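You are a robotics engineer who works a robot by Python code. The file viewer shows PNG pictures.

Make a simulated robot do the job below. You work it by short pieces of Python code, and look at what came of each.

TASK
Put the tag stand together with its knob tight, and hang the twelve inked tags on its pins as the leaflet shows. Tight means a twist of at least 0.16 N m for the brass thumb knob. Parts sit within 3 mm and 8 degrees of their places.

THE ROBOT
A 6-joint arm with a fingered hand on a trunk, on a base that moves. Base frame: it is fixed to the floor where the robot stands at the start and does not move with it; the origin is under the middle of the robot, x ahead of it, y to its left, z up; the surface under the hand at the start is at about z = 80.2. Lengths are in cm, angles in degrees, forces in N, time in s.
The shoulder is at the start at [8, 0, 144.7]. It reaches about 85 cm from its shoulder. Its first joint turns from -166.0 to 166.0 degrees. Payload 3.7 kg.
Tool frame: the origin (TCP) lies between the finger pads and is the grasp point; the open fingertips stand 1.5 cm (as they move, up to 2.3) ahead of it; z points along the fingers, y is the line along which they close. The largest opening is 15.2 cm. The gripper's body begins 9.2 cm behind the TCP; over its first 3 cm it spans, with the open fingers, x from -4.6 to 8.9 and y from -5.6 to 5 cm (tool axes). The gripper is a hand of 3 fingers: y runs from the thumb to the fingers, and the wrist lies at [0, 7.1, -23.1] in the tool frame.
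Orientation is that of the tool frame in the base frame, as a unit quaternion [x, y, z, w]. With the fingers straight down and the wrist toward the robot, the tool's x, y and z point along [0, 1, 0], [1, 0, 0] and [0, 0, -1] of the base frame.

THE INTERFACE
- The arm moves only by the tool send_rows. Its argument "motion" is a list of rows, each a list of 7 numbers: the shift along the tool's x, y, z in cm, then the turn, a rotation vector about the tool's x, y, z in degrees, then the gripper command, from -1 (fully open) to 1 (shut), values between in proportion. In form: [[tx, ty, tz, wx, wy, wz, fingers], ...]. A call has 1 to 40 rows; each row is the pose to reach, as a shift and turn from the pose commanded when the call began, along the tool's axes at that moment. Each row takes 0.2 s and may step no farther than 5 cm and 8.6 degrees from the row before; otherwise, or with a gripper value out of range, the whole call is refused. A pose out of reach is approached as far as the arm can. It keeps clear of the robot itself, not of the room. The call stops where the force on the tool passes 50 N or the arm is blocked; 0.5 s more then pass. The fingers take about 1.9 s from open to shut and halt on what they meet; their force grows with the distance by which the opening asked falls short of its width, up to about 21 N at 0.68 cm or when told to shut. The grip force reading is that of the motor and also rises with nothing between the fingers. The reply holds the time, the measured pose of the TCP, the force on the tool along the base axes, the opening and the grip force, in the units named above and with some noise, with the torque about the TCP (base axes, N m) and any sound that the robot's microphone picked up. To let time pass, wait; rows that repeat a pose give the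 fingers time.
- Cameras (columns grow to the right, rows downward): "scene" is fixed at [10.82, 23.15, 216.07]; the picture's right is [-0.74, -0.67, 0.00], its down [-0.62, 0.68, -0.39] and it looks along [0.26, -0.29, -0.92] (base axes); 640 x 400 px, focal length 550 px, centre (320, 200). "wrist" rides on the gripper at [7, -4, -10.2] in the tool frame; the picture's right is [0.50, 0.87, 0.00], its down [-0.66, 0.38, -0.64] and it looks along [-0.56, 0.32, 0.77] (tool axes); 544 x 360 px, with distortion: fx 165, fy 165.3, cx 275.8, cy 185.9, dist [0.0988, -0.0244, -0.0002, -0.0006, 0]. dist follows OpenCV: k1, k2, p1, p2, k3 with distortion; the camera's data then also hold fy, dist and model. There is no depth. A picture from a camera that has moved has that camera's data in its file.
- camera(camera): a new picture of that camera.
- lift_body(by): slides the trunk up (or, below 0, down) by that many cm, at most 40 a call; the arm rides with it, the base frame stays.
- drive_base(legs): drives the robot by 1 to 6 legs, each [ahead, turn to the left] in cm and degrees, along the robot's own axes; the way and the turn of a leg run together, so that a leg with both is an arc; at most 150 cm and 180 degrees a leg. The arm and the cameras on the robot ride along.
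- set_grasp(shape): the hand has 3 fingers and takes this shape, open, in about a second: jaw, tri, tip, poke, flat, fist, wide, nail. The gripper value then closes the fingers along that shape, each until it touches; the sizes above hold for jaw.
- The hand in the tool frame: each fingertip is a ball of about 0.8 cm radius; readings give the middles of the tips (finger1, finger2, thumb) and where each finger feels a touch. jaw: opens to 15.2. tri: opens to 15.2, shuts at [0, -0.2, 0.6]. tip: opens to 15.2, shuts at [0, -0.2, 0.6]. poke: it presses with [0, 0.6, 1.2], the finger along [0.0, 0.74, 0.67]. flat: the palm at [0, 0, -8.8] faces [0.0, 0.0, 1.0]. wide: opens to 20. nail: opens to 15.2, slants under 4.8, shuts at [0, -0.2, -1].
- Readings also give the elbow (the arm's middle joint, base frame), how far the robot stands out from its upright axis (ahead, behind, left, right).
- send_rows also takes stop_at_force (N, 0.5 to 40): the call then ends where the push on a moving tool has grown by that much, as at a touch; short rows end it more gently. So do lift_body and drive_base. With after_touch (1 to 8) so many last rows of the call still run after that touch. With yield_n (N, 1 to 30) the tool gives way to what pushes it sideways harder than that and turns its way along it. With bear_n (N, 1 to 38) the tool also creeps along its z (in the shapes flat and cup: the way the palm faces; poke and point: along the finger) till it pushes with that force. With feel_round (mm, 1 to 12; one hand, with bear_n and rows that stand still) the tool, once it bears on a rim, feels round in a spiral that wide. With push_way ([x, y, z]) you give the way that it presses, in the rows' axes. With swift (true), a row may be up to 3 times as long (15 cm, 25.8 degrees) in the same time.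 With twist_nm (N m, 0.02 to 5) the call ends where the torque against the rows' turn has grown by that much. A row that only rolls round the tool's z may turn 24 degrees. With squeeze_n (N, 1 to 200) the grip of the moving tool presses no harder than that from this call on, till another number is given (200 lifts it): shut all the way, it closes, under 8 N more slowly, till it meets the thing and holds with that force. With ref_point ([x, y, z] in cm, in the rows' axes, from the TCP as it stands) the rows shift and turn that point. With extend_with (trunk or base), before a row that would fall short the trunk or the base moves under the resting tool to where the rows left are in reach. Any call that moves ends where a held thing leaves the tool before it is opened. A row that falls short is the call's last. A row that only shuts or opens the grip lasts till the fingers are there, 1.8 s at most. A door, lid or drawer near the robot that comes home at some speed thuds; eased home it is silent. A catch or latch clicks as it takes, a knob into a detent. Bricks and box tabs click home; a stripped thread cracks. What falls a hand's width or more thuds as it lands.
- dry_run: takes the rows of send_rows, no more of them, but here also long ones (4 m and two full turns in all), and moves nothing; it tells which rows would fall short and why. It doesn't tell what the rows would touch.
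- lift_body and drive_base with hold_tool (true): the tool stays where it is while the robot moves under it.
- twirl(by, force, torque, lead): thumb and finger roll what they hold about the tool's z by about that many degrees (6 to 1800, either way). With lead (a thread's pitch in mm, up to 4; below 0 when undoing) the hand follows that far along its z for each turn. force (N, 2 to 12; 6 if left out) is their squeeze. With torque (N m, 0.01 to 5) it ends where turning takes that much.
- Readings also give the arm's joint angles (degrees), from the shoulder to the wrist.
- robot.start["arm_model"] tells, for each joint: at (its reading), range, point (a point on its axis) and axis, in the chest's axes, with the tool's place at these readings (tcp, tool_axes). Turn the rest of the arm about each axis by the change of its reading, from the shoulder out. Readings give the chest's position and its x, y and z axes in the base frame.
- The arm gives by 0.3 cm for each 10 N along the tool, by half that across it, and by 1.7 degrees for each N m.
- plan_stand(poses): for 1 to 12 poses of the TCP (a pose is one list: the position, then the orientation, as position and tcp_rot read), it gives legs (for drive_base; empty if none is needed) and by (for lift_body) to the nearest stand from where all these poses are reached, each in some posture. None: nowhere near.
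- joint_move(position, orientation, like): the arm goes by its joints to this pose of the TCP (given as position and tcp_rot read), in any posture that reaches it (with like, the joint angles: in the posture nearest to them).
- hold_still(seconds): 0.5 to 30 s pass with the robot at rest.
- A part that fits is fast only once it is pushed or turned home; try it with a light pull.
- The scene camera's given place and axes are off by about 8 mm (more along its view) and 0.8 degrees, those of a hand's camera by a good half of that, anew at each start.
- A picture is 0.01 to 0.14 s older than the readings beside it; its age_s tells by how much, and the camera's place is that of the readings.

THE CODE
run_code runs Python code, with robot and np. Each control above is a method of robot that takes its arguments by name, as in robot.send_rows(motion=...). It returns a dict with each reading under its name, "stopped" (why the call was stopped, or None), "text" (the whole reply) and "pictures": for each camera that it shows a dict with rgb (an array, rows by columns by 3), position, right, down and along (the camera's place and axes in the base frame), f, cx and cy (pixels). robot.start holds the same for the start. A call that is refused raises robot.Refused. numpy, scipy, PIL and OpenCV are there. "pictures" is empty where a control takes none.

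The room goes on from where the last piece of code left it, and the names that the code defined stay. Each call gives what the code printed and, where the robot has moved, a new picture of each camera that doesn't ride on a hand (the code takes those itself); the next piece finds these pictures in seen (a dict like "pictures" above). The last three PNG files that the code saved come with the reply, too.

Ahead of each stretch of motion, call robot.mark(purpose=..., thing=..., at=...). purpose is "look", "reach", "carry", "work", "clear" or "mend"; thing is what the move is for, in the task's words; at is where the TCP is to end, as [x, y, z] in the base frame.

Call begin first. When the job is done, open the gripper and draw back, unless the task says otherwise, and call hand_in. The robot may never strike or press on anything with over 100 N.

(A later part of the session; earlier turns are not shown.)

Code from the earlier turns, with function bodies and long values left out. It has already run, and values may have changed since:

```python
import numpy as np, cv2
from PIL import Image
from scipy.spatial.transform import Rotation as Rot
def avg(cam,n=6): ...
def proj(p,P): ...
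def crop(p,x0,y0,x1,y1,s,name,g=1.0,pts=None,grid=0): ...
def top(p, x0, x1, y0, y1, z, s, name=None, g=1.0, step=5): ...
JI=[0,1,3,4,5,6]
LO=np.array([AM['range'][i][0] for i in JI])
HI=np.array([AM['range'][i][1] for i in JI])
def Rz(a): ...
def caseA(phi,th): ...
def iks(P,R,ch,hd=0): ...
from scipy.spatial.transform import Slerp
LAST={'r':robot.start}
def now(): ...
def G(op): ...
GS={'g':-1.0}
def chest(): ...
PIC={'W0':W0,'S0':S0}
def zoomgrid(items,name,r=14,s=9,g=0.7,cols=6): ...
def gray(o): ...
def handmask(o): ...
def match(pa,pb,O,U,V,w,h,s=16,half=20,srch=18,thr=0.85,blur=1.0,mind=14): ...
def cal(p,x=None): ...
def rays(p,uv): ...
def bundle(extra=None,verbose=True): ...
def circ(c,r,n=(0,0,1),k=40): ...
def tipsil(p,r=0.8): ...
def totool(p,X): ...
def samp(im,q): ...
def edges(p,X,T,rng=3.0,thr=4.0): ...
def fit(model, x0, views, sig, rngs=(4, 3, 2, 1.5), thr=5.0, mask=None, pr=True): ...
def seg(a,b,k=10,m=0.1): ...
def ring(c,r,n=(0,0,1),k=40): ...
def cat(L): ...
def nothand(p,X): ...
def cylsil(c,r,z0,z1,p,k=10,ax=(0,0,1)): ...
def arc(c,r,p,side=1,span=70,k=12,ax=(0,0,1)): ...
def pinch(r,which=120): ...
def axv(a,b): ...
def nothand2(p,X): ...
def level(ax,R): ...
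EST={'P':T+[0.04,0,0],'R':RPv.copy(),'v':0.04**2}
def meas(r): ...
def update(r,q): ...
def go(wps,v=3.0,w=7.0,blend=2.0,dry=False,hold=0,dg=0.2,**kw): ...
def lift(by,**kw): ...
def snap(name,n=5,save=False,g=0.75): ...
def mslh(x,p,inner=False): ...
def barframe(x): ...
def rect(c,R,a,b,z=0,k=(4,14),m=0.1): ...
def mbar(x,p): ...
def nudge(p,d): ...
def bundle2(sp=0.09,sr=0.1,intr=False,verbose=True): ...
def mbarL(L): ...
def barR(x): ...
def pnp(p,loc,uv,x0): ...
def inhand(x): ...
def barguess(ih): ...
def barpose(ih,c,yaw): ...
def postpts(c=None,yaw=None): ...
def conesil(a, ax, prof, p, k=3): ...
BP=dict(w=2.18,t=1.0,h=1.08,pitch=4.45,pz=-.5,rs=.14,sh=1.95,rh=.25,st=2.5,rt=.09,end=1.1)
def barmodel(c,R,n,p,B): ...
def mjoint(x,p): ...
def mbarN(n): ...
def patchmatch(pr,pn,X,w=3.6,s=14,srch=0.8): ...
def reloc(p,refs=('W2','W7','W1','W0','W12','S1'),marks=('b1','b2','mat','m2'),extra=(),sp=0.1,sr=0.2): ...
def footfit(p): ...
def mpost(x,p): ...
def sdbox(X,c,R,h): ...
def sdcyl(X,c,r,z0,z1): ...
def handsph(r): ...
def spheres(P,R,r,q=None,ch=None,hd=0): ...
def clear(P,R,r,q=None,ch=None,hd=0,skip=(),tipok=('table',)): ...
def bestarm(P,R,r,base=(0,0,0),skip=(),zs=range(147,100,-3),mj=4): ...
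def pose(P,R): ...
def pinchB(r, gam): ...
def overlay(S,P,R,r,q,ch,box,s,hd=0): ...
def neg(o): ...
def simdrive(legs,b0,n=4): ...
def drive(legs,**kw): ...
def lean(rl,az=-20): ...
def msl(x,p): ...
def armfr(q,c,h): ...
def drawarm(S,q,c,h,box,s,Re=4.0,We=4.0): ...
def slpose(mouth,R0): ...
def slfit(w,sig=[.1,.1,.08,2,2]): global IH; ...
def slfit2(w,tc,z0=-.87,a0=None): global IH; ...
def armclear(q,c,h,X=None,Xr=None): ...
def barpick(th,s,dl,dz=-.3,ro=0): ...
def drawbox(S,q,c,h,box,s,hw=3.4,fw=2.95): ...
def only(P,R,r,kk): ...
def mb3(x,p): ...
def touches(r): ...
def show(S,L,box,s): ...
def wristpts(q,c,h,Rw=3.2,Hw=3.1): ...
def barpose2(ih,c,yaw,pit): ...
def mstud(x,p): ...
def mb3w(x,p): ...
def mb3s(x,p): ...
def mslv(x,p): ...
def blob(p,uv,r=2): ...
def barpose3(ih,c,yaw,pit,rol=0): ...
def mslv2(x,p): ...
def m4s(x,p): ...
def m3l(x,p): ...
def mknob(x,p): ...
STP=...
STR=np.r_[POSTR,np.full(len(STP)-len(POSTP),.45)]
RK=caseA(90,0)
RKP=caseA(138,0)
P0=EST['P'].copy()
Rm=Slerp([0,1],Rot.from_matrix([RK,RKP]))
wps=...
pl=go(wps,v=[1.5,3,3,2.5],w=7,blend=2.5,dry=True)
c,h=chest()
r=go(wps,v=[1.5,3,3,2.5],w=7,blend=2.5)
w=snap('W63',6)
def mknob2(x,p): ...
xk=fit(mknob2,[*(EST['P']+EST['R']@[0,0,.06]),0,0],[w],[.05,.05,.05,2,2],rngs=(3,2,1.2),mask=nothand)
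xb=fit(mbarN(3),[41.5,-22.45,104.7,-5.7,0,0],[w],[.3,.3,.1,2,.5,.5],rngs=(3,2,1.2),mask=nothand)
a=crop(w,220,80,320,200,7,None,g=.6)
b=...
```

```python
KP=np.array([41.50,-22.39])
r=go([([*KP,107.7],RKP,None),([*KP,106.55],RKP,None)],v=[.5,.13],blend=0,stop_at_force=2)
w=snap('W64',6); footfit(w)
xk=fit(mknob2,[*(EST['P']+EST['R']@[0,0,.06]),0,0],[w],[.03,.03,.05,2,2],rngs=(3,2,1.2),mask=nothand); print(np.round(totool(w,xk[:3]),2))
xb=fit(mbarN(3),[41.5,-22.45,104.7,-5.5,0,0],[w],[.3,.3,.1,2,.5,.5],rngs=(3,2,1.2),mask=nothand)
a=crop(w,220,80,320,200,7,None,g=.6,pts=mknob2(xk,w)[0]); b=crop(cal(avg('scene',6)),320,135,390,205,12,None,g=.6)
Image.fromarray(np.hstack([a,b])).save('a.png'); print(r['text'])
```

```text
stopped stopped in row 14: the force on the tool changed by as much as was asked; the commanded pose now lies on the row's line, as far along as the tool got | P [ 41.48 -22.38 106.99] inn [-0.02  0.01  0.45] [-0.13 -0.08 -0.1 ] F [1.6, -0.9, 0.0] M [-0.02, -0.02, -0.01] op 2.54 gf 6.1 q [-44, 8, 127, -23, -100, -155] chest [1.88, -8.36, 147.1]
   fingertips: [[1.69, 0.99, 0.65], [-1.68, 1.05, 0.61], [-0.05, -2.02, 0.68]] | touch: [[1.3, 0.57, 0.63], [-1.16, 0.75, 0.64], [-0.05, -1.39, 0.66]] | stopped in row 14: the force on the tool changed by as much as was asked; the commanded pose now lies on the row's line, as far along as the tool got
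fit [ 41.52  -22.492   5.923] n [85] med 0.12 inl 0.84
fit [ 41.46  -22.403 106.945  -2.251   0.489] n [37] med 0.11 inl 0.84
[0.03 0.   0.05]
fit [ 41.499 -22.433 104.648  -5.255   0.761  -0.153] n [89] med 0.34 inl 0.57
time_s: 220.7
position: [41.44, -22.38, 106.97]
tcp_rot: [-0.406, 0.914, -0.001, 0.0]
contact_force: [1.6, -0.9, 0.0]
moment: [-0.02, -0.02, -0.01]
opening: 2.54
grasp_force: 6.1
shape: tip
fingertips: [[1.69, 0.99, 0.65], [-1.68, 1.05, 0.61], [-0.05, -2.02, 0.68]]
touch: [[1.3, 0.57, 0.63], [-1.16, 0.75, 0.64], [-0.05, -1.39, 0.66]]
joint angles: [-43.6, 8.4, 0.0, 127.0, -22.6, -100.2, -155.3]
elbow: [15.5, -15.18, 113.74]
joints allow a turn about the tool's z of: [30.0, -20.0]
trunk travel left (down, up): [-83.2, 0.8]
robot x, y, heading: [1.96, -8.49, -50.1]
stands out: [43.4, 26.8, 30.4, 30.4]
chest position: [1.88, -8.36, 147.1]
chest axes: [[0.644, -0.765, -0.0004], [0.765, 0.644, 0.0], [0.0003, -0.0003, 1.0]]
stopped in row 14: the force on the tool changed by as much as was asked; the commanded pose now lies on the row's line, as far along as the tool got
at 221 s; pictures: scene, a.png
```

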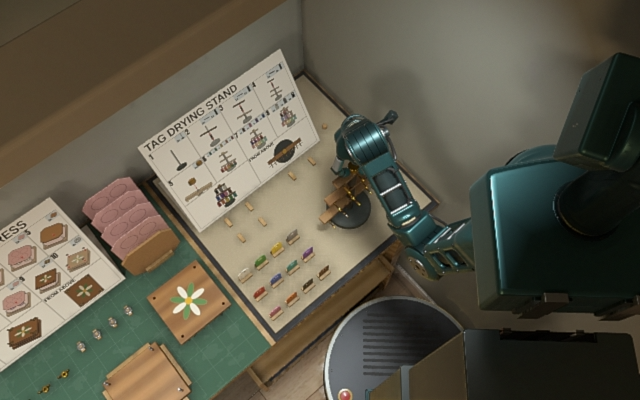

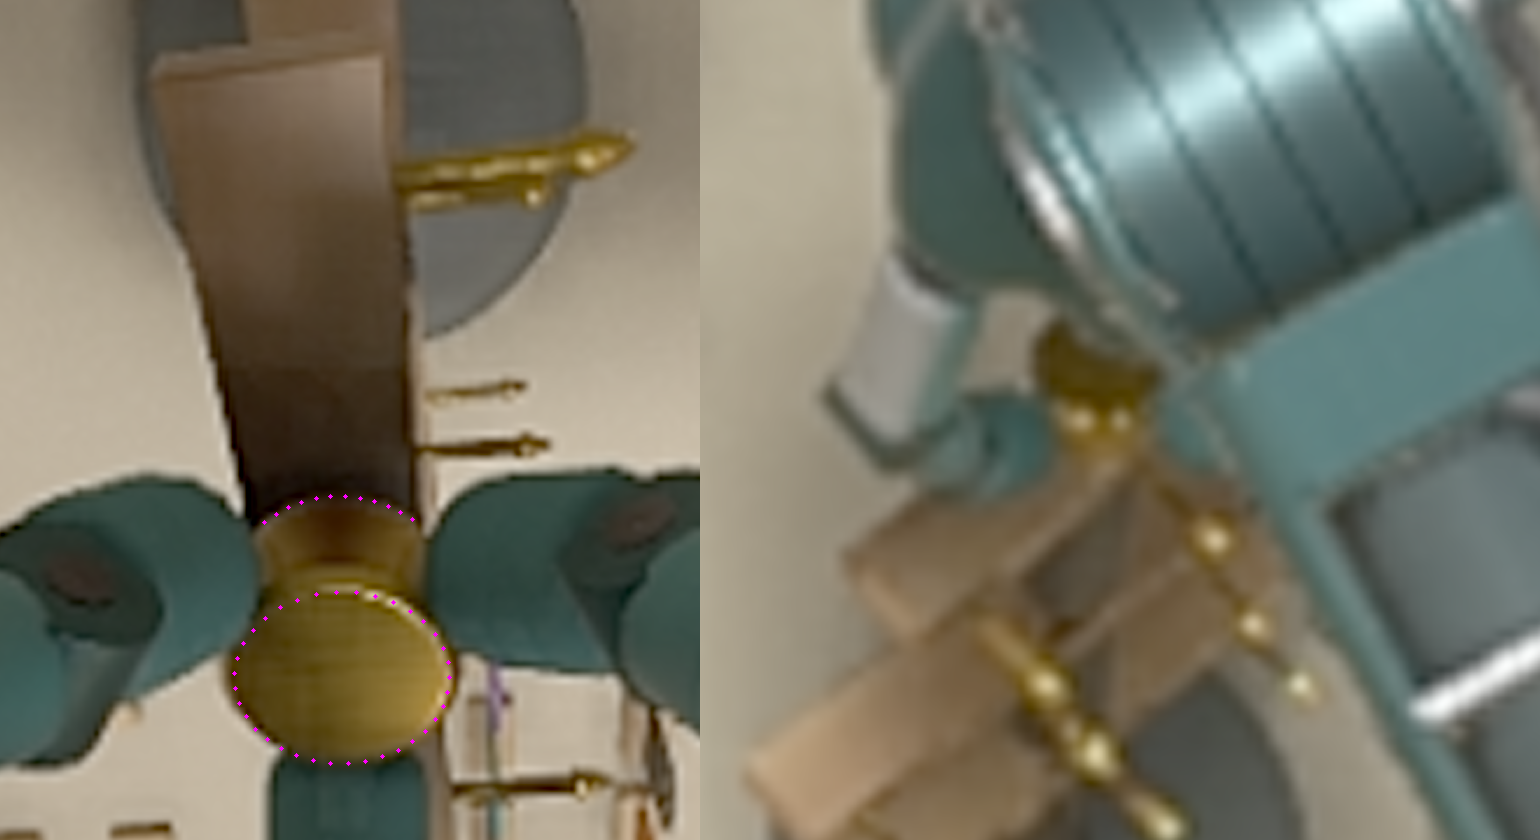

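```python
P0=EST['P'].copy()
r=go([(P0+[.07,-.04,-.02],None,None),(P0+[.07,-.04,-.4],None,None)],v=[.05,.08],blend=0,stop_at_force=3)
print(P0[2]-EST['P'][2])
w=snap('W65',6)
xk=fit(mknob2,[*(EST['P']+EST['R']@[0,0,.06]),0,0],[w],[.03,.03,.05,2,2],rngs=(3,2,1.2),mask=nothand); print(np.round(totool(w,xk[:3]),2))
xb=fit(mbarN(3),[41.5,-22.45,104.7,-5.5,0,0],[w],[.3,.3,.1,2,.5,.5],rngs=(3,2,1.2),mask=nothand)
```

```text
stopped stopped in row 5: the force on the tool changed by as much as was asked; the commanded pose now lies on the row's line, as far along as the tool got | P [ 41.51 -22.39 106.98] inn [-0.04  0.04  0.39] [-0.02  0.07 -0.  ] F [0.0, -0.2, 0.2] M [-0.01, 0.0, -0.01] op 2.54 gf 6.4 q [-44, 8, 127, -22, -100, -155] chest [1.93, -8.23, 147.05]
   fingertips: [[1.69, 0.99, 0.65], [-1.63, 1.0, 0.48], [-0.01, -1.87, 0.6]] | touch: [[1.13, 0.59, 0.63], [-1.23, 0.81, 0.48], [-0.07, -1.39, 0.6]] | stopped in row 5: the force on the tool changed by as much as was asked; the commanded pose now lies on the row's line, as far along as the tool got
0.01001383435426817
fit [ 41.481 -22.409 106.939  -1.758   0.086] n [34] med 0.11 inl 0.76
[0.04 0.01 0.05]
fit [ 41.494 -22.489 104.762  -5.497   0.144  -0.318] n [91] med 0.26 inl 0.64
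at 222 s; pictures: scene
```

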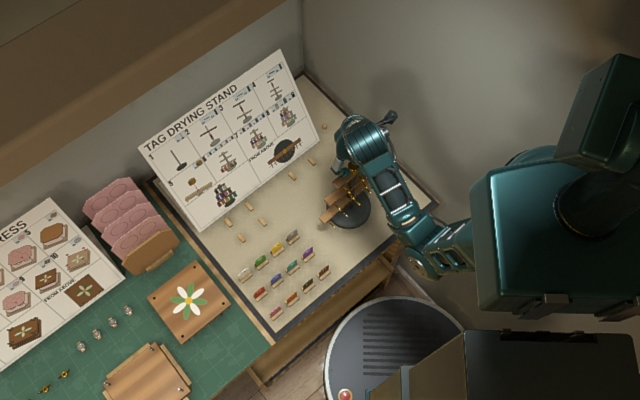

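```python
robot.mark(purpose='work',thing='brass thumb knob',at=[41.5,-22.4,106.55])
r=robot.twirl(by=720,force=6,torque=0.21,lead=1.0); print(r['text'])
def resync(r):
    LAST['r']=r; P,R,_,_=meas(r); EST['P'],EST['R'],EST['v']=P,R,0.06**2; GS['g']=G(r['opening'])
resync(r); print(np.round(EST['P'],2))
w=snap('W66',6)
xb=fit(mbarN(3),[41.5,-22.45,104.7,-5.5,0,0],[w],[.3,.3,.1,3,.5,.5],rngs=(4,3,2,1.2),mask=nothand)
xk=fit(mknob2,[41.5,-22.42,106.8,0,0],[w],[.03,.03,.3,2,2],rngs=(4,3,2,1.2),mask=nothand); print(np.round(totool(w,xk[:3]),2))
a=crop(w,220,80,320,200,7,None,g=.6,pts=mknob2(xk,w)[0]); b=crop(cal(avg('scene',6)),320,135,390,205,12,None,g=.6)
Image.fromarray(np.hstack([a,b])).save('a.png')
```

```text
time_s: 224.8
position: [41.5, -22.42, 106.92]
tcp_rot: [-0.406, 0.914, -0.001, -0.001]
contact_force: [-1.6, -0.6, 0.8]
mean force: [-1.52, -1.23, 0.07]
moment: [0.01, 0.0, -0.02]
opening: 2.54
grasp_force: 6.6
shape: tip
fingertips: [[1.69, 0.99, 0.65], [-1.63, 1.0, 0.48], [-0.01, -1.87, 0.6]]
touch: [[1.16, 0.6, 0.61], [-1.13, 0.83, 0.45], [0.03, -1.39, 0.64]]
joint angles: [-43.7, 8.5, 0.0, 126.7, -22.6, -100.1, -155.3]
elbow: [15.52, -15.58, 113.71]
trunk travel left (down, up): [-83.2, 0.8]
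robot x, y, heading: [1.95, -8.49, -50.1]
stands out: [43.4, 26.8, 30.4, 30.4]
chest position: [1.89, -8.27, 147.05]
chest axes: [[0.6441, -0.765, 0.0], [0.765, 0.6441, 0.0004], [-0.0003, -0.0003, 1.0]]
fingers rolled: 0.0
strokes: 0
stopped: the wrist has no room to roll
[ 41.53 -22.45 106.97]
fit [ 41.502 -22.443 104.664  -5.438  -0.305  -0.196] n [95] med 0.21 inl 0.71
fit [ 41.474 -22.458 106.902  -1.609   0.361] n [35] med 0.13 inl 0.71
[0.05 0.04 0.07]
at 225 s; pictures: scene, a.png
```

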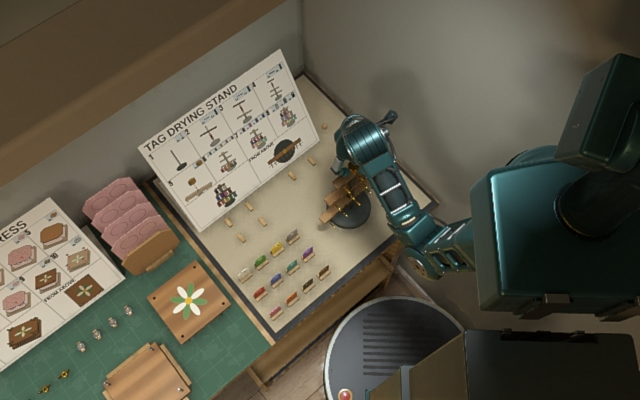

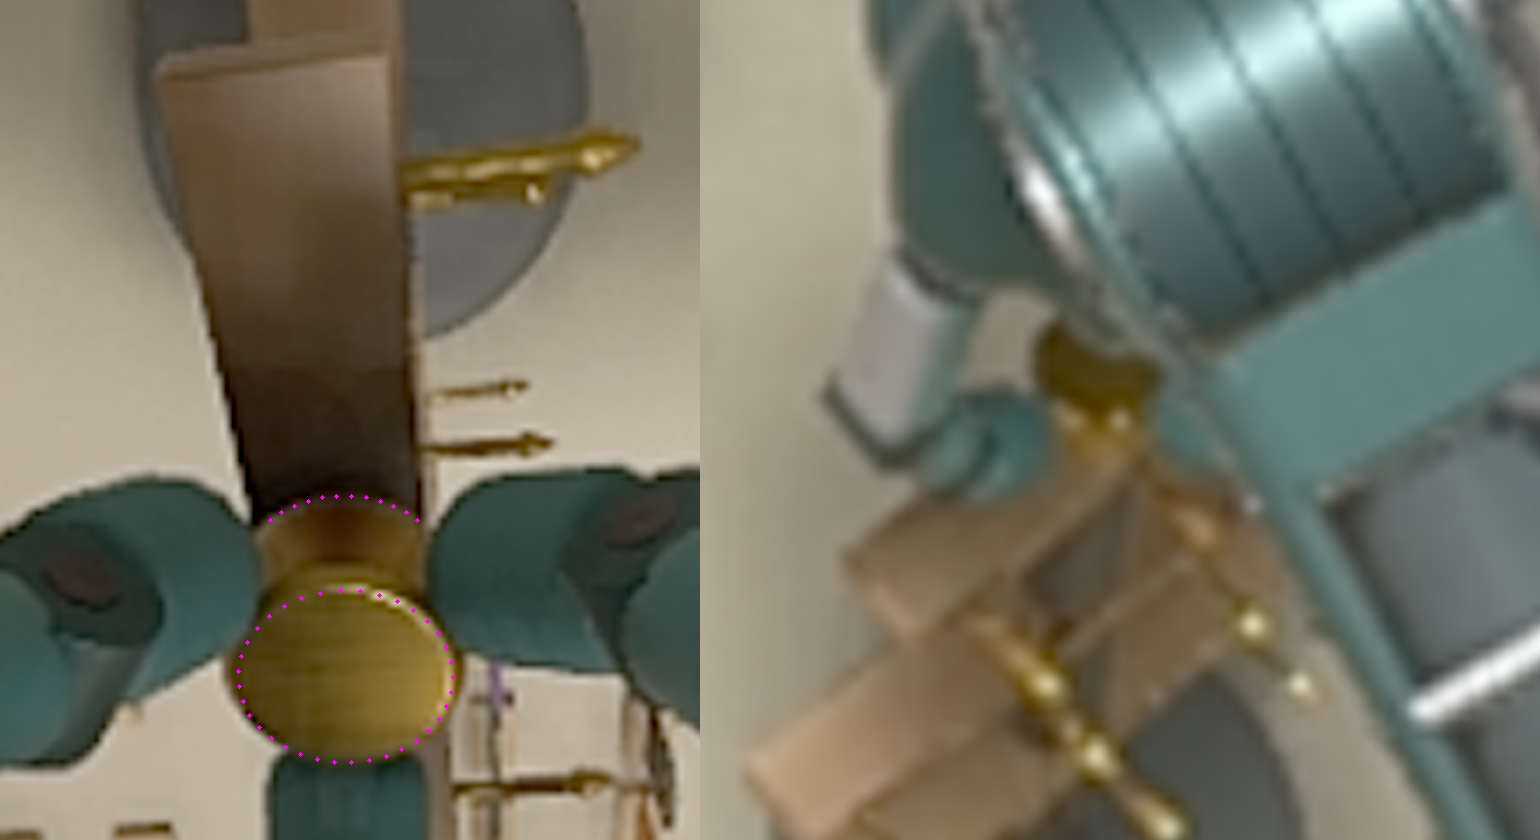

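```python
def runs(ok,xs):
    o=[];s=None
    for x,k in zip(list(xs)+[None],list(ok)+[False]):
        if k and s is None: s=x
        if not k and s is not None: o.append((int(s),int(p))); s=None
        p=x
    return o
def okq(P,R,b,z,m=2): return [q for q in iks(P,R,[b[0],b[1],z],b[2]) if np.all(q[JI]>=LO+m) and np.all(q[JI]<=HI-m) and q[3]>20 and q[5]<0]
xs_=np.arange(0,360,2)
for d in(0,8,12,16,20,22,24,26,28):
    b=(1.9-.644*d,-8.3+.765*d,-49.9)
    print(d,np.round(b,1),[(tau,runs([bool(okq([41.5,-22.4,106.8],caseA(ph,tau),b,147.6)) for ph in xs_],xs_)) for tau in(0,-4)])
def RT(th): return caseA(-7.7,th)@Rz(-120)
print(np.round(RT(25),2),np.round(caseA(0,-4),2))
for d in(0,12,20,24):
    b=(1.9-.644*d,-8.3+.765*d,-49.9); print(d)
    for n,P,th in[('white',[47.2,8.7,87],0),('pink',[35,10,87],20),('brown',[33,-5,87],20),('grey',[45.5,-6.3,87],0),('b-l',[39,-13.4,91],25),('b-r',[37,-31,91],25),('t-l',[39,-18,105.5],10),('t-r',[38,-26.6,105.5],10)]:
        zs=[z for z in range(147,110,-2) if okq(P,RT(th),b,z,4)]
        print('  ',n,(zs[0],zs[-1]) if zs else None,np.round(okq(P,RT(th),b,zs[0],4)[0][JI]).astype(int).tolist() if zs else '')
```

```text
0 [  1.9  -8.3 -49.9] [(0, [(104, 154), (180, 230)]), (-4, [(100, 156), (178, 234)])]
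8 [ -3.3  -2.2 -49.9] [(0, [(86, 148), (172, 236)]), (-4, [(84, 148), (172, 238)])]
12 [ -5.8   0.9 -49.9] [(0, [(76, 146), (170, 240)]), (-4, [(74, 146), (170, 242)])]
16 [ -8.4   3.9 -49.9] [(0, [(64, 144), (166, 246)]), (-4, [(64, 144), (166, 248)])]
20 [-11.    7.  -49.9] [(0, [(46, 144), (164, 262)]), (-4, [(32, 36), (40, 144), (164, 266), (272, 274)])]
22 [-12.3   8.5 -49.9] [(0, [(38, 142), (164, 268)]), (-4, [(46, 142), (164, 260)])]
24 [-13.6  10.1 -49.9] [(0, [(54, 142), (162, 250)]), (-4, [(58, 142), (162, 246)])]
26 [-14.8  11.6 -49.9] [(0, [(68, 142), (162, 234)]), (-4, [(70, 142), (160, 232)])]
28 [-16.1  13.1 -49.9] [(0, [(84, 142), (160, 218)]), (-4, [(82, 142), (160, 220)])]
[[-0.84 -0.33  0.42]
 [-0.39  0.92 -0.06]
 [-0.37 -0.21 -0.91]] [[ 0.    1.   -0.07]
 [ 1.    0.    0.  ]
 [ 0.   -0.07 -1.  ]]
0
   white (147, 135) [-88, 41, 25, -39, -82, -63]
   pink (147, 143) [-111, 13, 69, -48, -103, -47]
   brown (147, 135) [-97, -10, 96, -52, -95, -59]
   grey (147, 133) [-72, 16, 71, -40, -87, -88]
   b-l (147, 127) [-74, -13, 105, -55, -78, -75]
   b-r (147, 129) [-24, -16, 108, -30, -42, -117]
   t-l (147, 145) [-58, 0, 131, -43, -104, -123]
   t-r (147, 141) [-38, -1, 133, -32, -96, -135]
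12
   white (143, 127) [-74, 41, 36, -41, -81, -80]
   pink (147, 131) [-92, 8, 75, -52, -90, -61]
   brown (147, 123) [-68, -8, 94, -52, -72, -77]
   grey (147, 123) [-57, 27, 52, -41, -72, -95]
   b-l (147, 117) [-49, -4, 96, -47, -59, -92]
   b-r (147, 113) [-15, 3, 89, -20, -38, -129]
   t-l (147, 137) [-40, 12, 115, -33, -93, -131]
   t-r (147, 135) [-26, 15, 112, -24, -87, -141]
20
   white (139, 119) [-66, 47, 33, -41, -78, -88]
   pink (147, 123) [-79, 10, 74, -53, -79, -68]
   brown (147, 117) [-53, -1, 87, -49, -61, -87]
   grey (145, 115) [-49, 40, 33, -42, -62, -96]
   b-l (147, 113) [-39, 6, 85, -42, -50, -100]
   b-r (147, 111) [-12, 17, 70, -18, -33, -132]
   t-l (147, 131) [-33, 22, 100, -28, -85, -134]
   t-r (147, 127) [-21, 26, 94, -21, -79, -141]
24
   white (137, 113) [-62, 53, 24, -41, -74, -90]
   pink (147, 119) [-72, 12, 71, -53, -73, -72]
   brown (147, 115) [-47, 3, 82, -47, -56, -91]
   grey (141, 111) [-46, 45, 32, -40, -63, -102]
   b-l (147, 111) [-35, 12, 77, -41, -46, -102]
   b-r (147, 111) [-11, 25, 57, -19, -28, -130]
   t-l (147, 127) [-30, 27, 91, -27, -81, -134]
   t-r (147, 119) [-19, 32, 83, -21, -74, -141]
at 225 s; pictures: none, as the robot has not moved
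```

```python
def roll(a0,a1,g,step=11,dz=0,d=(0,0,0)):
    n=int(np.ceil(abs(a1-a0)/step)); return [[d[0],d[1],dz*(i+1)/n,0,0,a0+(a1-a0)*(i+1)/n,g] for i in range(n)]
g=G(1.6); d=EST['R'].T@[-.03,-.025,0]
rows=[[d[0],d[1],0,0,0,0,g]]+roll(0,32,g,step=6.5,d=d)
print(robot.dry_run(motion=rows)['text'])
r=robot.send_rows(motion=rows,bear_n=2,twist_nm=0.12,squeeze_n=6); print(r['text']); resync(r); GS['g']=g
w=snap('W67',6)
xb=fit(mbarN(3),[41.5,-22.45,104.7,-5.5,0,0],[w],[.3,.3,.1,3,.5,.5],rngs=(4,3,2,1.2),mask=nothand)
xk=fit(mknob2,[41.5,-22.42,106.9,0,0],[w],[.03,.03,.3,2,2],rngs=(4,3,2,1.2),mask=nothand); print(np.round(totool(w,xk[:3]),2))
crop(w,200,80,340,210,6,'a.png',g=.6,pts=mknob2(xk,w)[0]);
```

```text
every row is in reach
fingertips at the last pose, as now bent (base frame): [[39.6, -21.8, 106.3], [42.8, -20.9, 106.4], [42.0, -24.2, 106.3]]
time_s: 226.8
position: [41.47, -22.43, 106.91]
tcp_rot: [-0.137, 0.991, 0.0, 0.0]
contact_force: [-0.7, -0.5, -0.3]
moment: [-0.06, -0.02, 0.04]
opening: 2.56
grasp_force: 5.8
shape: tip
fingertips: [[1.69, 0.99, 0.65], [-1.63, 1.0, 0.48], [0.01, -1.9, 0.5]]
touch: [[1.24, 0.6, 0.62], [-1.13, 0.7, 0.49], [-0.03, -1.42, 0.68]]
joint angles: [-47.7, 13.0, 0.0, 120.2, -41.4, -112.4, -131.4]
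elbow: [17.97, -14.93, 114.67]
joints allow a turn about the tool's z of: [0.0, -50.0]
trunk travel left (down, up): [-83.2, 0.8]
robot x, y, heading: [1.95, -8.49, -50.1]
stands out: [42.8, 26.8, 30.4, 30.4]
chest position: [1.96, -8.24, 147.05]
chest axes: [[0.6441, -0.765, -0.0002], [0.765, 0.6441, -0.0001], [0.0002, -0.0001, 1.0]]
fit [ 41.463 -22.404 104.633  -5.698  -0.191  -0.191] n [88] med 0.2 inl 0.66
fit [ 41.46  -22.419 106.878   0.715  -0.818] n [35] med 0.16 inl 0.91
[ 0.01 -0.01  0.05]
at 227 s; pictures: scene, a.png
```

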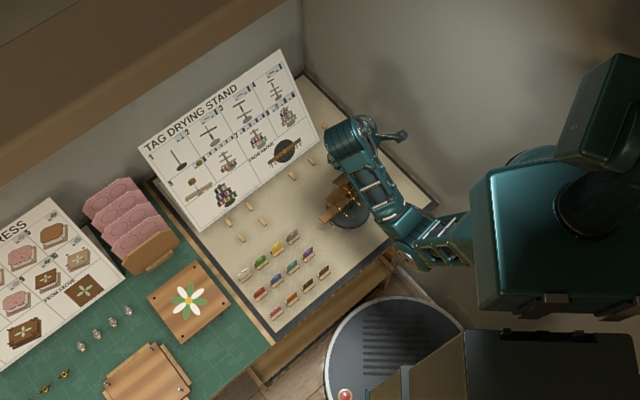

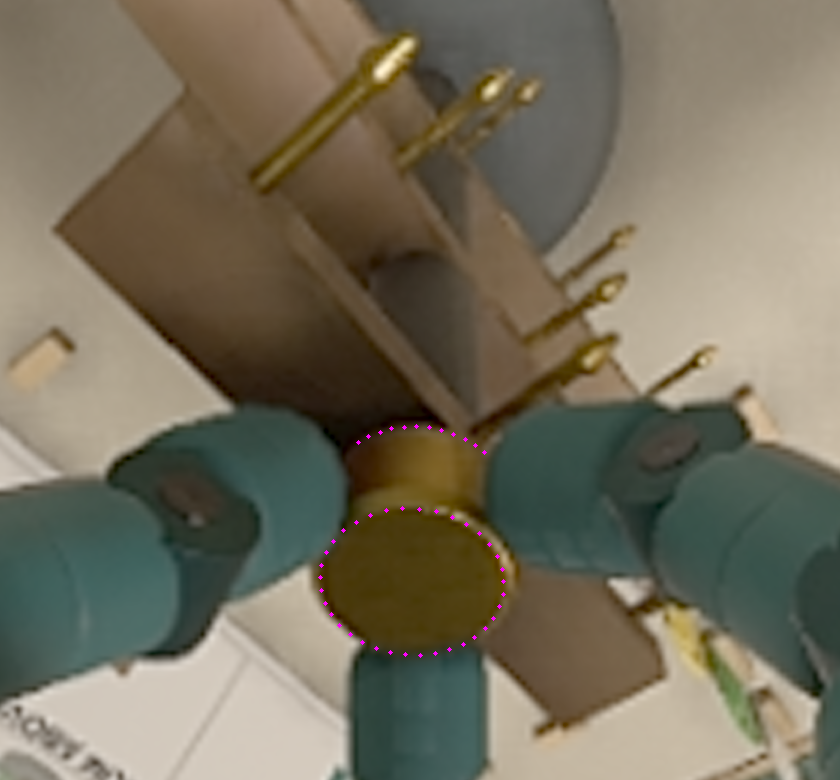

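```python
ims=[]
for k in('W35','W37','W56'):
    o=top(cal(PIC[k]),-70,30,-30,70,0,5,None,g=0.6,step=10)
    for X in circ([-11.5,7.5,0],27,k=80): cv2.circle(o,(int((70-X[1])*5),int((30-X[0])*5)),1,(255,0,255),-1)
    ims.append(o)
Image.fromarray(np.hstack(ims)).save('a.png')
```

```text
at 227 s; pictures: a.png
```

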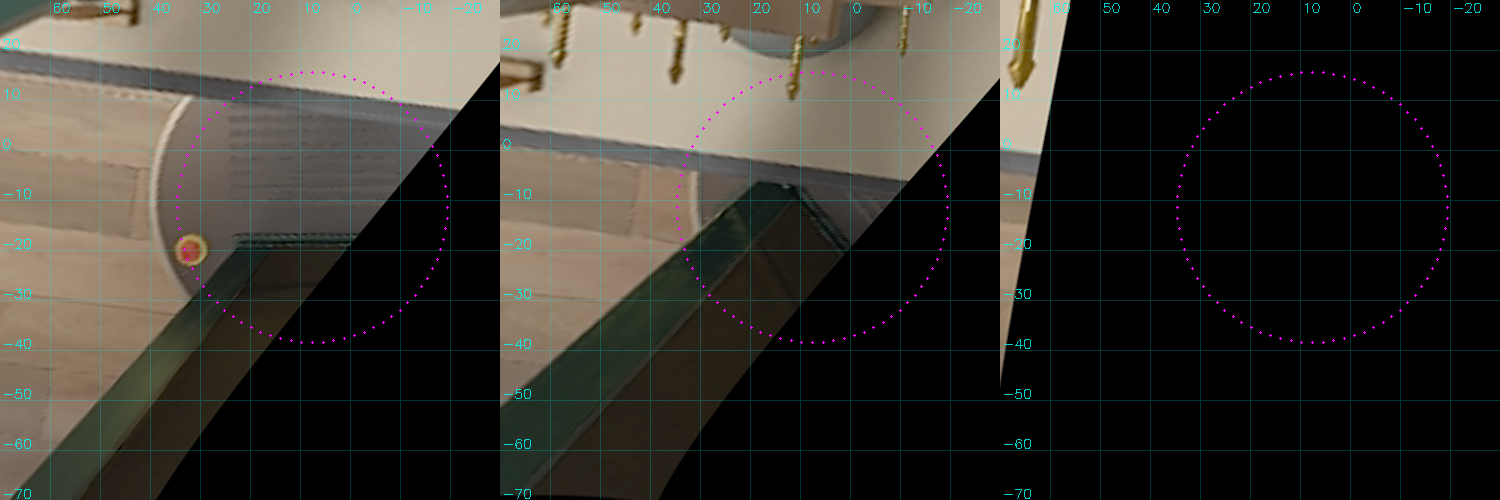

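```python
P0=EST['P'].copy()
r=go([(None,None,G(4.2)),(P0+[0,0,.15],caseA(134,0),G(7.0))],v=1,w=8,blend=1,dg=.17)
r=drive([[-20.5,0]],hold_tool=True); print(r['text'])
w=snap('W68',6)
xb=fit(mbarN(3),[41.5,-22.45,104.7,-5.5,0,0],[w],[.5,.5,.2,3,.5,.5],rngs=(6,4,3,2,1.2),mask=nothand)
xk=fit(mknob2,[41.5,-22.42,106.9,0,0],[w],[.3,.3,.05,2,2],rngs=(6,4,3,2,1.2),mask=nothand); print(np.round(totool(w,xk[:3]),2))
crop(w,200,80,340,210,6,'a.png',g=.6,pts=mknob2(xk,w)[0]);
```

```text
stopped None | P [ 41.49 -22.45 107.03] inn [ 0.04 -0.08 -0.08] [ 0.2  -0.09  0.14] F [-0.4, -0.2, -0.9] M [0.04, -0.02, -0.01] op 6.97 gf 0.0 q [-44, 9, 126, -25, -101, -152] chest [1.95, -8.23, 147.05]
   fingertips: [[3.73, 2.06, 0.63], [-3.68, 2.12, 0.57], [0.0, -4.31, 0.59]]
[-11.19, 7.56, -49.2]
stopped None | P [ 41.77 -22.45 107.07] inn [0. 0. 0.] [0. 0. 0.] F [0.5, -0.2, -0.6] M [-0.01, 0.04, -0.02] op 6.96 gf 0.1 q [-26, 34, 84, -14, -81, -160] chest [-11.3, 7.32, 147.1]
   fingertips: [[3.73, 2.06, 0.63], [-3.68, 2.12, 0.57], [0.0, -4.31, 0.59]]
time_s: 234.1
position: [41.78, -22.46, 107.11]
tcp_rot: [-0.376, 0.927, 0.002, 0.003]
contact_force: [0.5, -0.2, -0.6]
moment: [-0.01, 0.04, -0.02]
opening: 6.96
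grasp_force: 0.1
shape: tip
fingertips: [[3.73, 2.06, 0.63], [-3.68, 2.12, 0.57], [0.0, -4.31, 0.59]]
joint angles: [-26.0, 34.0, 0.0, 84.3, -13.9, -80.7, -160.2]
elbow: [13.88, -7.5, 120.83]
trunk travel left (down, up): [-83.2, 0.8]
robot x, y, heading: [-11.19, 7.56, -49.2]
stands out: [65.0, 26.8, 30.4, 30.4]
chest position: [-11.3, 7.32, 147.1]
chest axes: [[0.6477, -0.7619, -0.0003], [0.7619, 0.6477, -0.0001], [0.0003, -0.0002, 1.0]]
fit [ 41.549 -22.426 104.732  -5.621  -0.26   -0.365] n [111] med 0.2 inl 0.69
fit [ 41.502 -22.494 107.006  -1.764  -2.107] n [48] med 0.17 inl 0.83
[0.23 0.15 0.06]
at 234 s; pictures: scene, a.png
```

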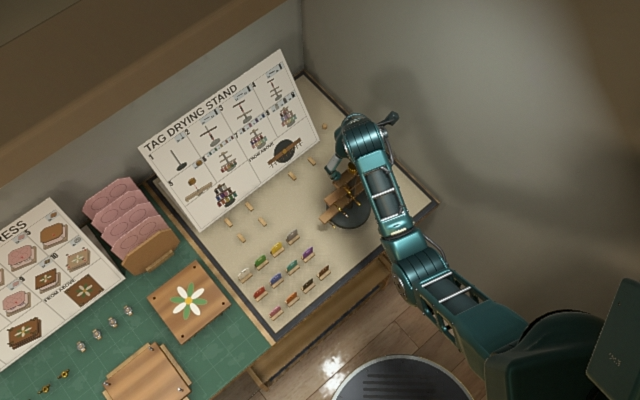

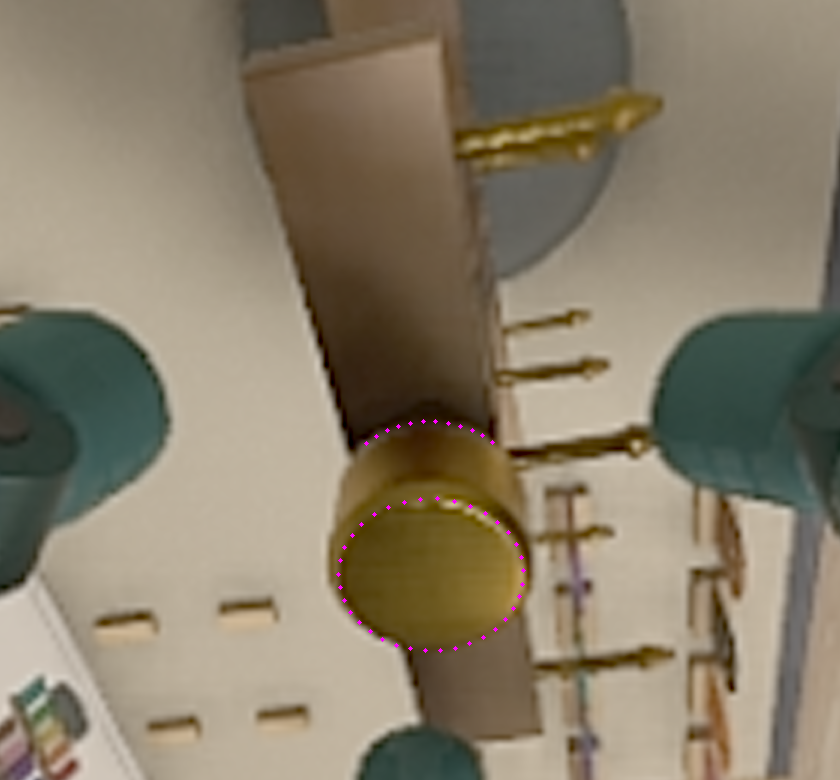

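```python
KP=np.array([41.53,-22.46])
r=go([([*KP,107.02],caseA(140,0),G(3.2))],v=.3,w=3,blend=1,dg=.2); print([l for l in r['text'].split('\n') if 'joints allow' in l])
w=snap('W69',4); xk=fit(mknob2,[*KP,107.0,0,0],[w],[.2,.2,.05,1,1],rngs=(3,2,1.2),mask=nothand); t=totool(w,xk[:3]); print(np.round(t,2))
if np.hypot(t[0],t[1])<.15:
    r=robot.twirl(by=360,force=6,torque=0.2,lead=1.0); print(r['text']); resync(r)
    w=snap('W70',6)
    xb=fit(mbarN(3),[41.5,-22.45,104.7,-5.5,0,0],[w],[.5,.5,.2,3,.5,.5],rngs=(6,4,3,2,1.2),mask=nothand)
    xk=fit(mknob2,[*xb[:2],106.85,0,0],[w],[.05,.05,.3,1,1],rngs=(4,3,2,1.2),mask=nothand); print(np.round(totool(w,xk[:3]),2),xk[2]-xb[2])
    crop(w,200,80,340,210,6,'a.png',g=.6,pts=mknob2(xk,w)[0]);
```

```text
stopped None | P [ 41.5  -22.48 107.  ] inn [-0.06 -0.04 -0.05] [0.02 0.16 0.18] F [-0.6, -0.8, -0.4] M [0.01, 0.01, -0.01] op 3.7 gf 0.1 q [-25, 33, 86, -10, -80, -166] chest [-11.31, 7.33, 147.1]
   fingertips: [[2.34, 1.29, 0.66], [-2.28, 1.35, 0.59], [-0.03, -2.62, 0.61]]
["joints allow a turn about the tool's z of: [100.0, 0.0]"]
fit [ 41.523 -22.578 107.009  -0.746  -2.374] n [46] med 0.16 inl 0.85
[ 0.07 -0.08 -0.01]
time_s: 278.4
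position: [41.45, -22.34, 106.79]
tcp_rot: [0.26, 0.965, -0.004, 0.005]
contact_force: [-0.9, 0.6, 0.6]
mean force: [-0.12, -0.14, 0.19]
moment: [-0.01, 0.02, 0.02]
opening: 3.29
grasp_force: 0.0
shape: tip
fingertips: [[2.18, 1.31, 0.74], [-2.12, 1.12, 0.53], [0.01, -2.5, 0.57]]
joint angles: [-31.0, 47.6, 0.0, 56.8, -41.9, -107.7, -90.3]
elbow: [20.07, -7.54, 126.56]
trunk travel left (down, up): [-83.2, 0.8]
robot x, y, heading: [-11.18, 7.55, -49.3]
stands out: [62.0, 26.8, 33.7, 30.4]
chest position: [-11.32, 7.33, 147.1]
chest axes: [[0.6474, -0.7621, -0.0001], [0.7621, 0.6474, -0.0001], [0.0001, 0.0, 1.0]]
fingers rolled: 360.0
strokes: 6
fit [ 41.45  -22.376 104.599  -5.274   0.475  -0.06 ] n [79] med 0.32 inl 0.61
fit [ 41.357 -22.34  106.801  -1.284   0.215] n [40] med 0.14 inl 0.88
[ 0.07 -0.01 -0.06] 2.2024922104927924
at 278 s; pictures: scene, a.png
```

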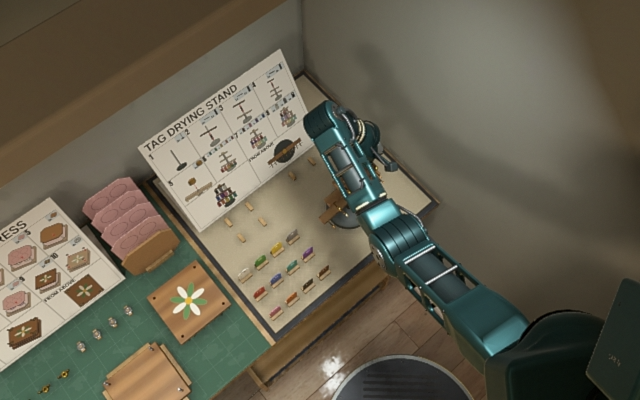

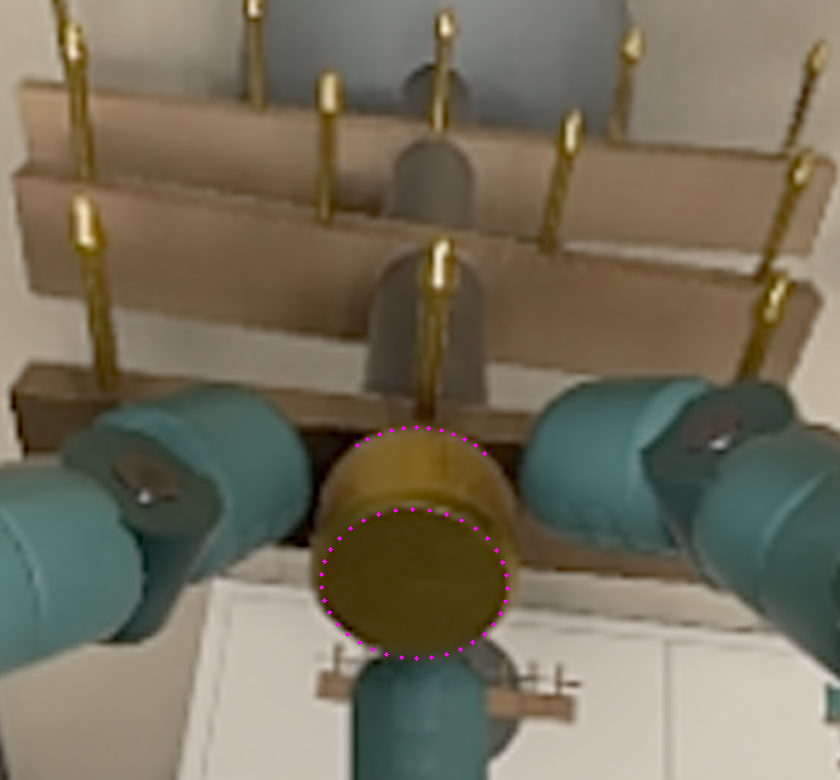

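```python
def phinow(): return np.degrees(np.arctan2(EST['R'][1,1],EST['R'][0,1]))
def strokes(n,hi=141,lo=48,dz=.025,go_=G(3.45),gc=G(1.5),twist=.12,sq=8):
    f=phinow(); rows=[]; a=0; z=0
    for i in range(n):
        a1=f-hi; a2=f-lo
        if abs(a1-a)>1:
            z+=dz; a+=np.clip(a1-a,-8,8); rows.append([0,0,z,0,0,a,go_])
            k=int(np.ceil(abs(a1-a)/22)); rows+=[[0,0,z,0,0,a+(a1-a)*(j+1)/k,go_] for j in range(k)]; a=a1
        rows.append([0,0,z,0,0,a,gc])
        rows+=[[0,0,z,0,0,a+(a2-a)*t,gc] for t in(.12,.35,.59,.83,1)]; a=a2
        rows.append([0,0,z,0,0,a,go_])
    return [list(map(float,x)) for x in rows]
def knobgap(name):
    w=snap(name,8)
    xb=fit(mbarN(3),[41.5,-22.42,104.65,-5.5,0,0],[w],[.3,.3,.2,4,.3,.3],rngs=(6,4,3,2,1.2),mask=nothand)
    xk=fit(mknob2,[*xb[:2],EST['P'][2],0,0],[w],[.15,.15,.3,.3,.3],rngs=(4,3,2,1.2),mask=nothand); print('knob in tool',np.round(totool(w,xk[:3]),2),'over arm',round(xk[2]-xb[2],2))
    return w,xb,xk
print(phinow()); rows=strokes(3); print(len(rows),robot.dry_run(motion=rows)['text'])
t0=r['time_s']; r=robot.send_rows(motion=rows,twist_nm=.12,squeeze_n=8); print(r['text']); resync(r)
w,xb,xk=knobgap('W71'); crop(w,200,80,340,210,6,'a.png',g=.6,pts=mknob2(xk,w)[0]);
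```

```text
59.863611342867735
36 every row is in reach
fingertips at the last pose, as now bent (base frame): [[40.7, -19.9, 106.0], [43.9, -22.9, 106.2], [39.8, -24.2, 106.2]]
time_s: 291.1
position: [41.44, -22.35, 106.68]
tcp_rot: [0.36, 0.933, -0.005, 0.005]
contact_force: [-0.2, 1.2, 0.1]
moment: [0.01, -0.01, 0.01]
opening: 3.45
grasp_force: 0.0
shape: tip
fingertips: [[2.21, 1.32, 0.61], [-2.21, 1.26, 0.58], [0.01, -2.5, 0.57]]
joint angles: [-30.6, 51.0, 0.0, 49.5, -40.3, -112.2, -78.5]
elbow: [21.2, -8.23, 128.46]
joints allow a turn about the tool's z of: [10.0, -90.0]
trunk travel left (down, up): [-83.2, 0.8]
robot x, y, heading: [-11.18, 7.55, -49.3]
stands out: [62.7, 26.8, 34.0, 30.4]
chest position: [-11.29, 7.34, 147.1]
chest axes: [[0.6473, -0.7622, -0.0002], [0.7622, 0.6473, -0.0003], [0.0003, 0.0001, 1.0]]
fit [ 41.623 -22.45  104.627  -5.661   0.087   0.517] n [81] med 0.37 inl 0.6
fit [ 41.417 -22.375 106.848  -0.315   0.132] n [40] med 0.23 inl 0.88
knob in tool [ 0.07 -0.03 -0.2 ] over arm 2.22
at 291 s; pictures: scene, a.png
```

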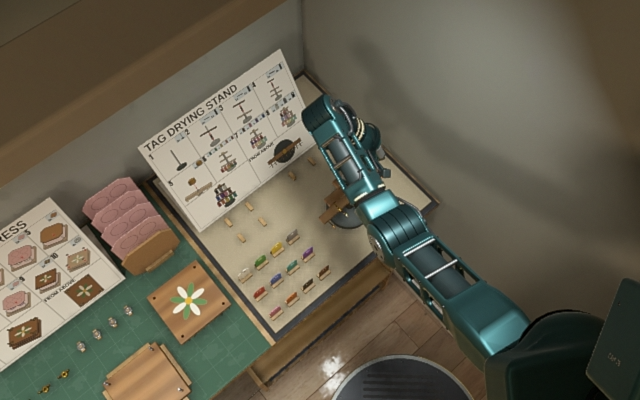

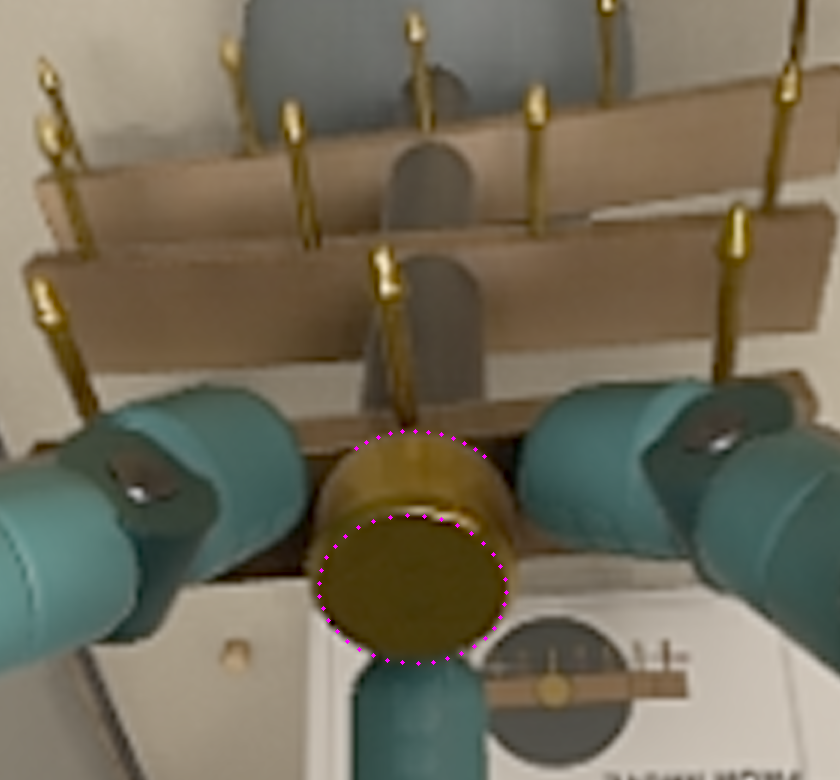

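```python
f=phinow(); a1=f-140; rows=[[0,0,0,0,0,float(a1*t),G(3.45)] for t in(.1,.33,.57,.81,1)]
r=robot.send_rows(motion=rows); resync(r); print(np.round(EST['P'],2))
w=snap('W72',8)
def mbk(x,p):
    c=np.array(x[:3]); return cat([barmodel(c,Rz(x[3]),3,p,BP),arc(c+[x[5],x[6],x[4]-1.79],1.36,p,1,45,14),ring(c+[x[5],x[6],x[4]],1.21,k=40)])
def maskk(p,X):
    ok=nothand(p,X); u=proj(p,X); uk=proj(p,np.array([41.5,-22.43,106.2])); near=np.linalg.norm(u-uk,axis=1)<24; ok[:-54]&=~near[:-54]; return ok
for k in('W64','W65','W66','W68','W69','W72','W67','W70','W71'):
    print(k,end=' '); x=fit(mbk,[41.5,-22.43,104.68,-5.5,2.2,0,0],[cal(PIC[k])],[.3,.3,.1,2,.3,.003,.003],rngs=(3,2,1.2),mask=maskk)
Image.fromarray(np.hstack([crop(cal(PIC[k]),220,80,330,200,7,None,g=.6) for k in('W69','W72')])).save('a.png')
```

```text
[ 41.63 -22.45 106.72]
W64 fit [ 41.501 -22.394 104.693  -5.372   2.234  -0.     -0.001] n [110] med 0.21 inl 0.72
W65 fit [ 41.506 -22.401 104.683  -5.539   2.246  -0.     -0.001] n [108] med 0.24 inl 0.67
W66 fit [ 41.509 -22.468 104.663  -5.588   2.256  -0.     -0.001] n [114] med 0.24 inl 0.71
W68 fit [ 41.555 -22.431 104.714  -5.619   2.253  -0.     -0.001] n [138] med 0.23 inl 0.79
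W69 fit [ 41.554 -22.472 104.695  -5.379   2.217  -0.     -0.   ] n [122] med 0.21 inl 0.76
W72 fit [ 41.544 -22.429 104.758  -5.38    2.003   0.     -0.001] n [116] med 0.21 inl 0.76
W67 fit [ 41.468 -22.402 104.621  -5.606   2.24   -0.     -0.   ] n [112] med 0.17 inl 0.82
W70 fit [ 41.432 -22.353 104.629  -5.318   2.085  -0.001   0.   ] n [106] med 0.3 inl 0.71
W71 fit [ 41.551 -22.412 104.682  -5.076   1.958  -0.001   0.   ] n [106] med 0.31 inl 0.69
at 293 s; pictures: scene, a.png
```

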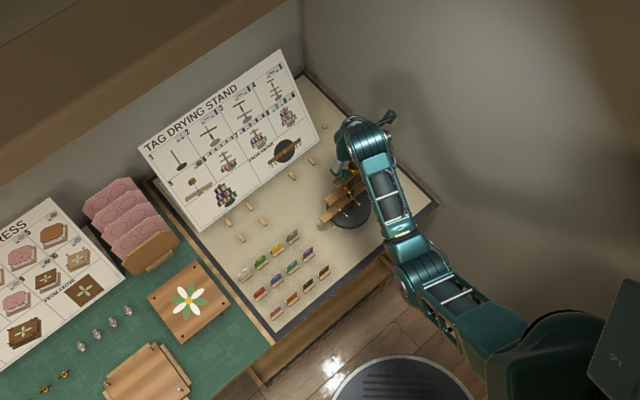

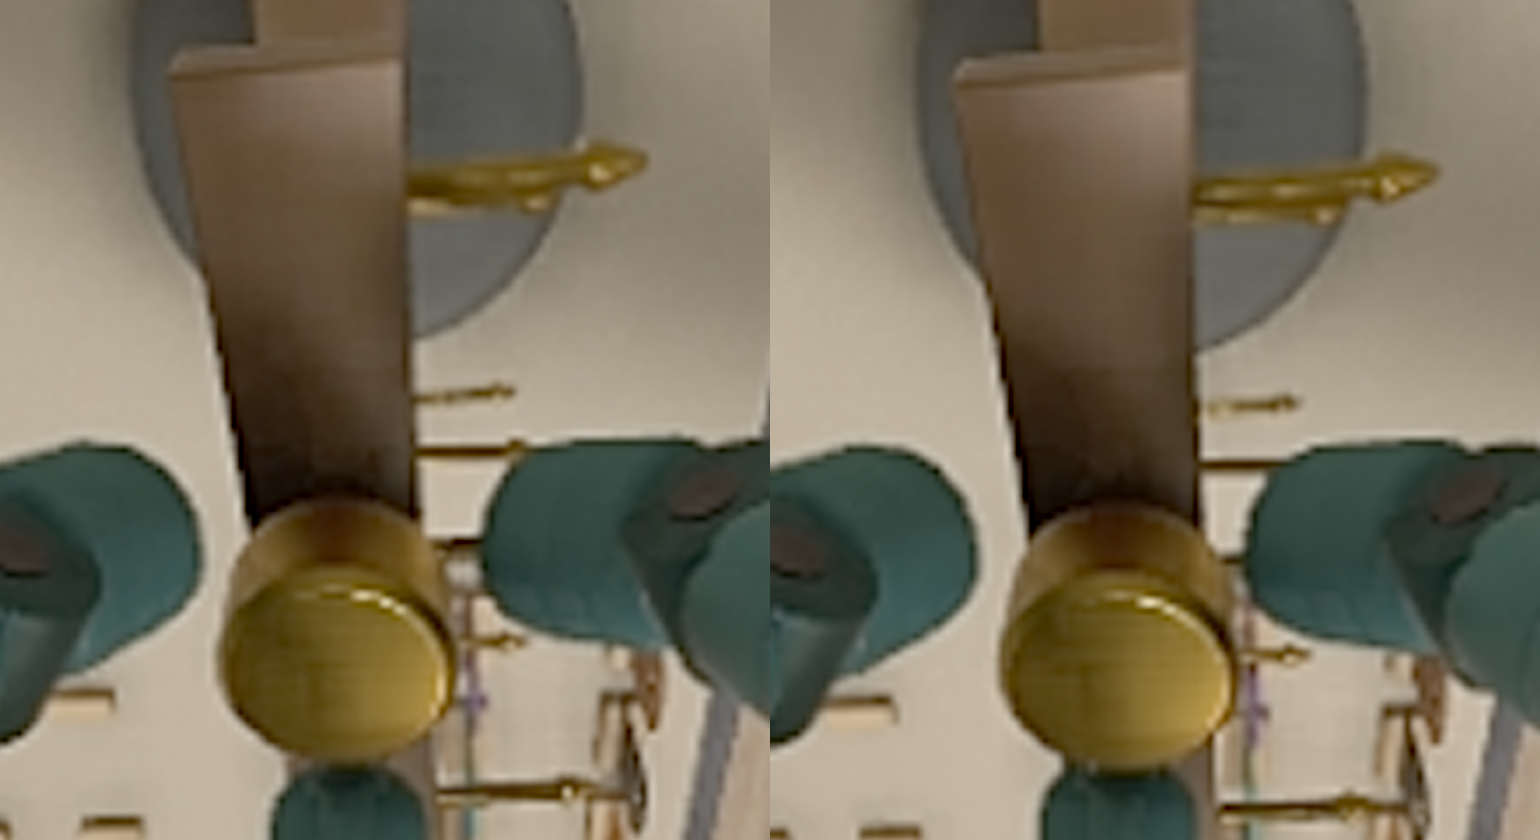

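```python
rows=strokes(3,hi=140,dz=.03)
r=robot.send_rows(motion=rows,twist_nm=.12,squeeze_n=8); print(r['text']); resync(r)
w=snap('W73',8); x=fit(mbk,[41.5,-22.43,104.68,-5.5,1.9,0,0],[w],[.3,.3,.1,2,.3,.003,.003],rngs=(3,2,1.2),mask=maskk)
crop(w,200,80,340,210,6,'a.png',g=.6);
```

```text
time_s: 303.9
position: [41.46, -22.49, 106.97]
tcp_rot: [0.359, 0.933, -0.004, 0.003]
contact_force: [0.3, -0.2, -0.5]
moment: [0.03, -0.01, -0.02]
opening: 3.4
grasp_force: 0.2
shape: tip
fingertips: [[2.07, 1.17, 0.6], [-2.22, 1.22, 0.62], [0.0, -2.51, 0.59]]
joint angles: [-30.4, 51.4, 0.0, 48.9, -40.3, -112.1, -78.9]
elbow: [21.34, -8.28, 128.69]
joints allow a turn about the tool's z of: [10.0, -90.0]
trunk travel left (down, up): [-83.2, 0.8]
robot x, y, heading: [-11.18, 7.55, -49.3]
stands out: [62.7, 26.8, 33.9, 30.4]
chest position: [-11.3, 7.35, 147.1]
chest axes: [[0.6474, -0.7622, 0.0], [0.7622, 0.6474, -0.0002], [0.0002, 0.0001, 1.0]]
fit [ 41.548 -22.443 104.754  -5.228   1.879  -0.001   0.   ] n [103] med 0.29 inl 0.68
at 304 s; pictures: scene, a.png
```

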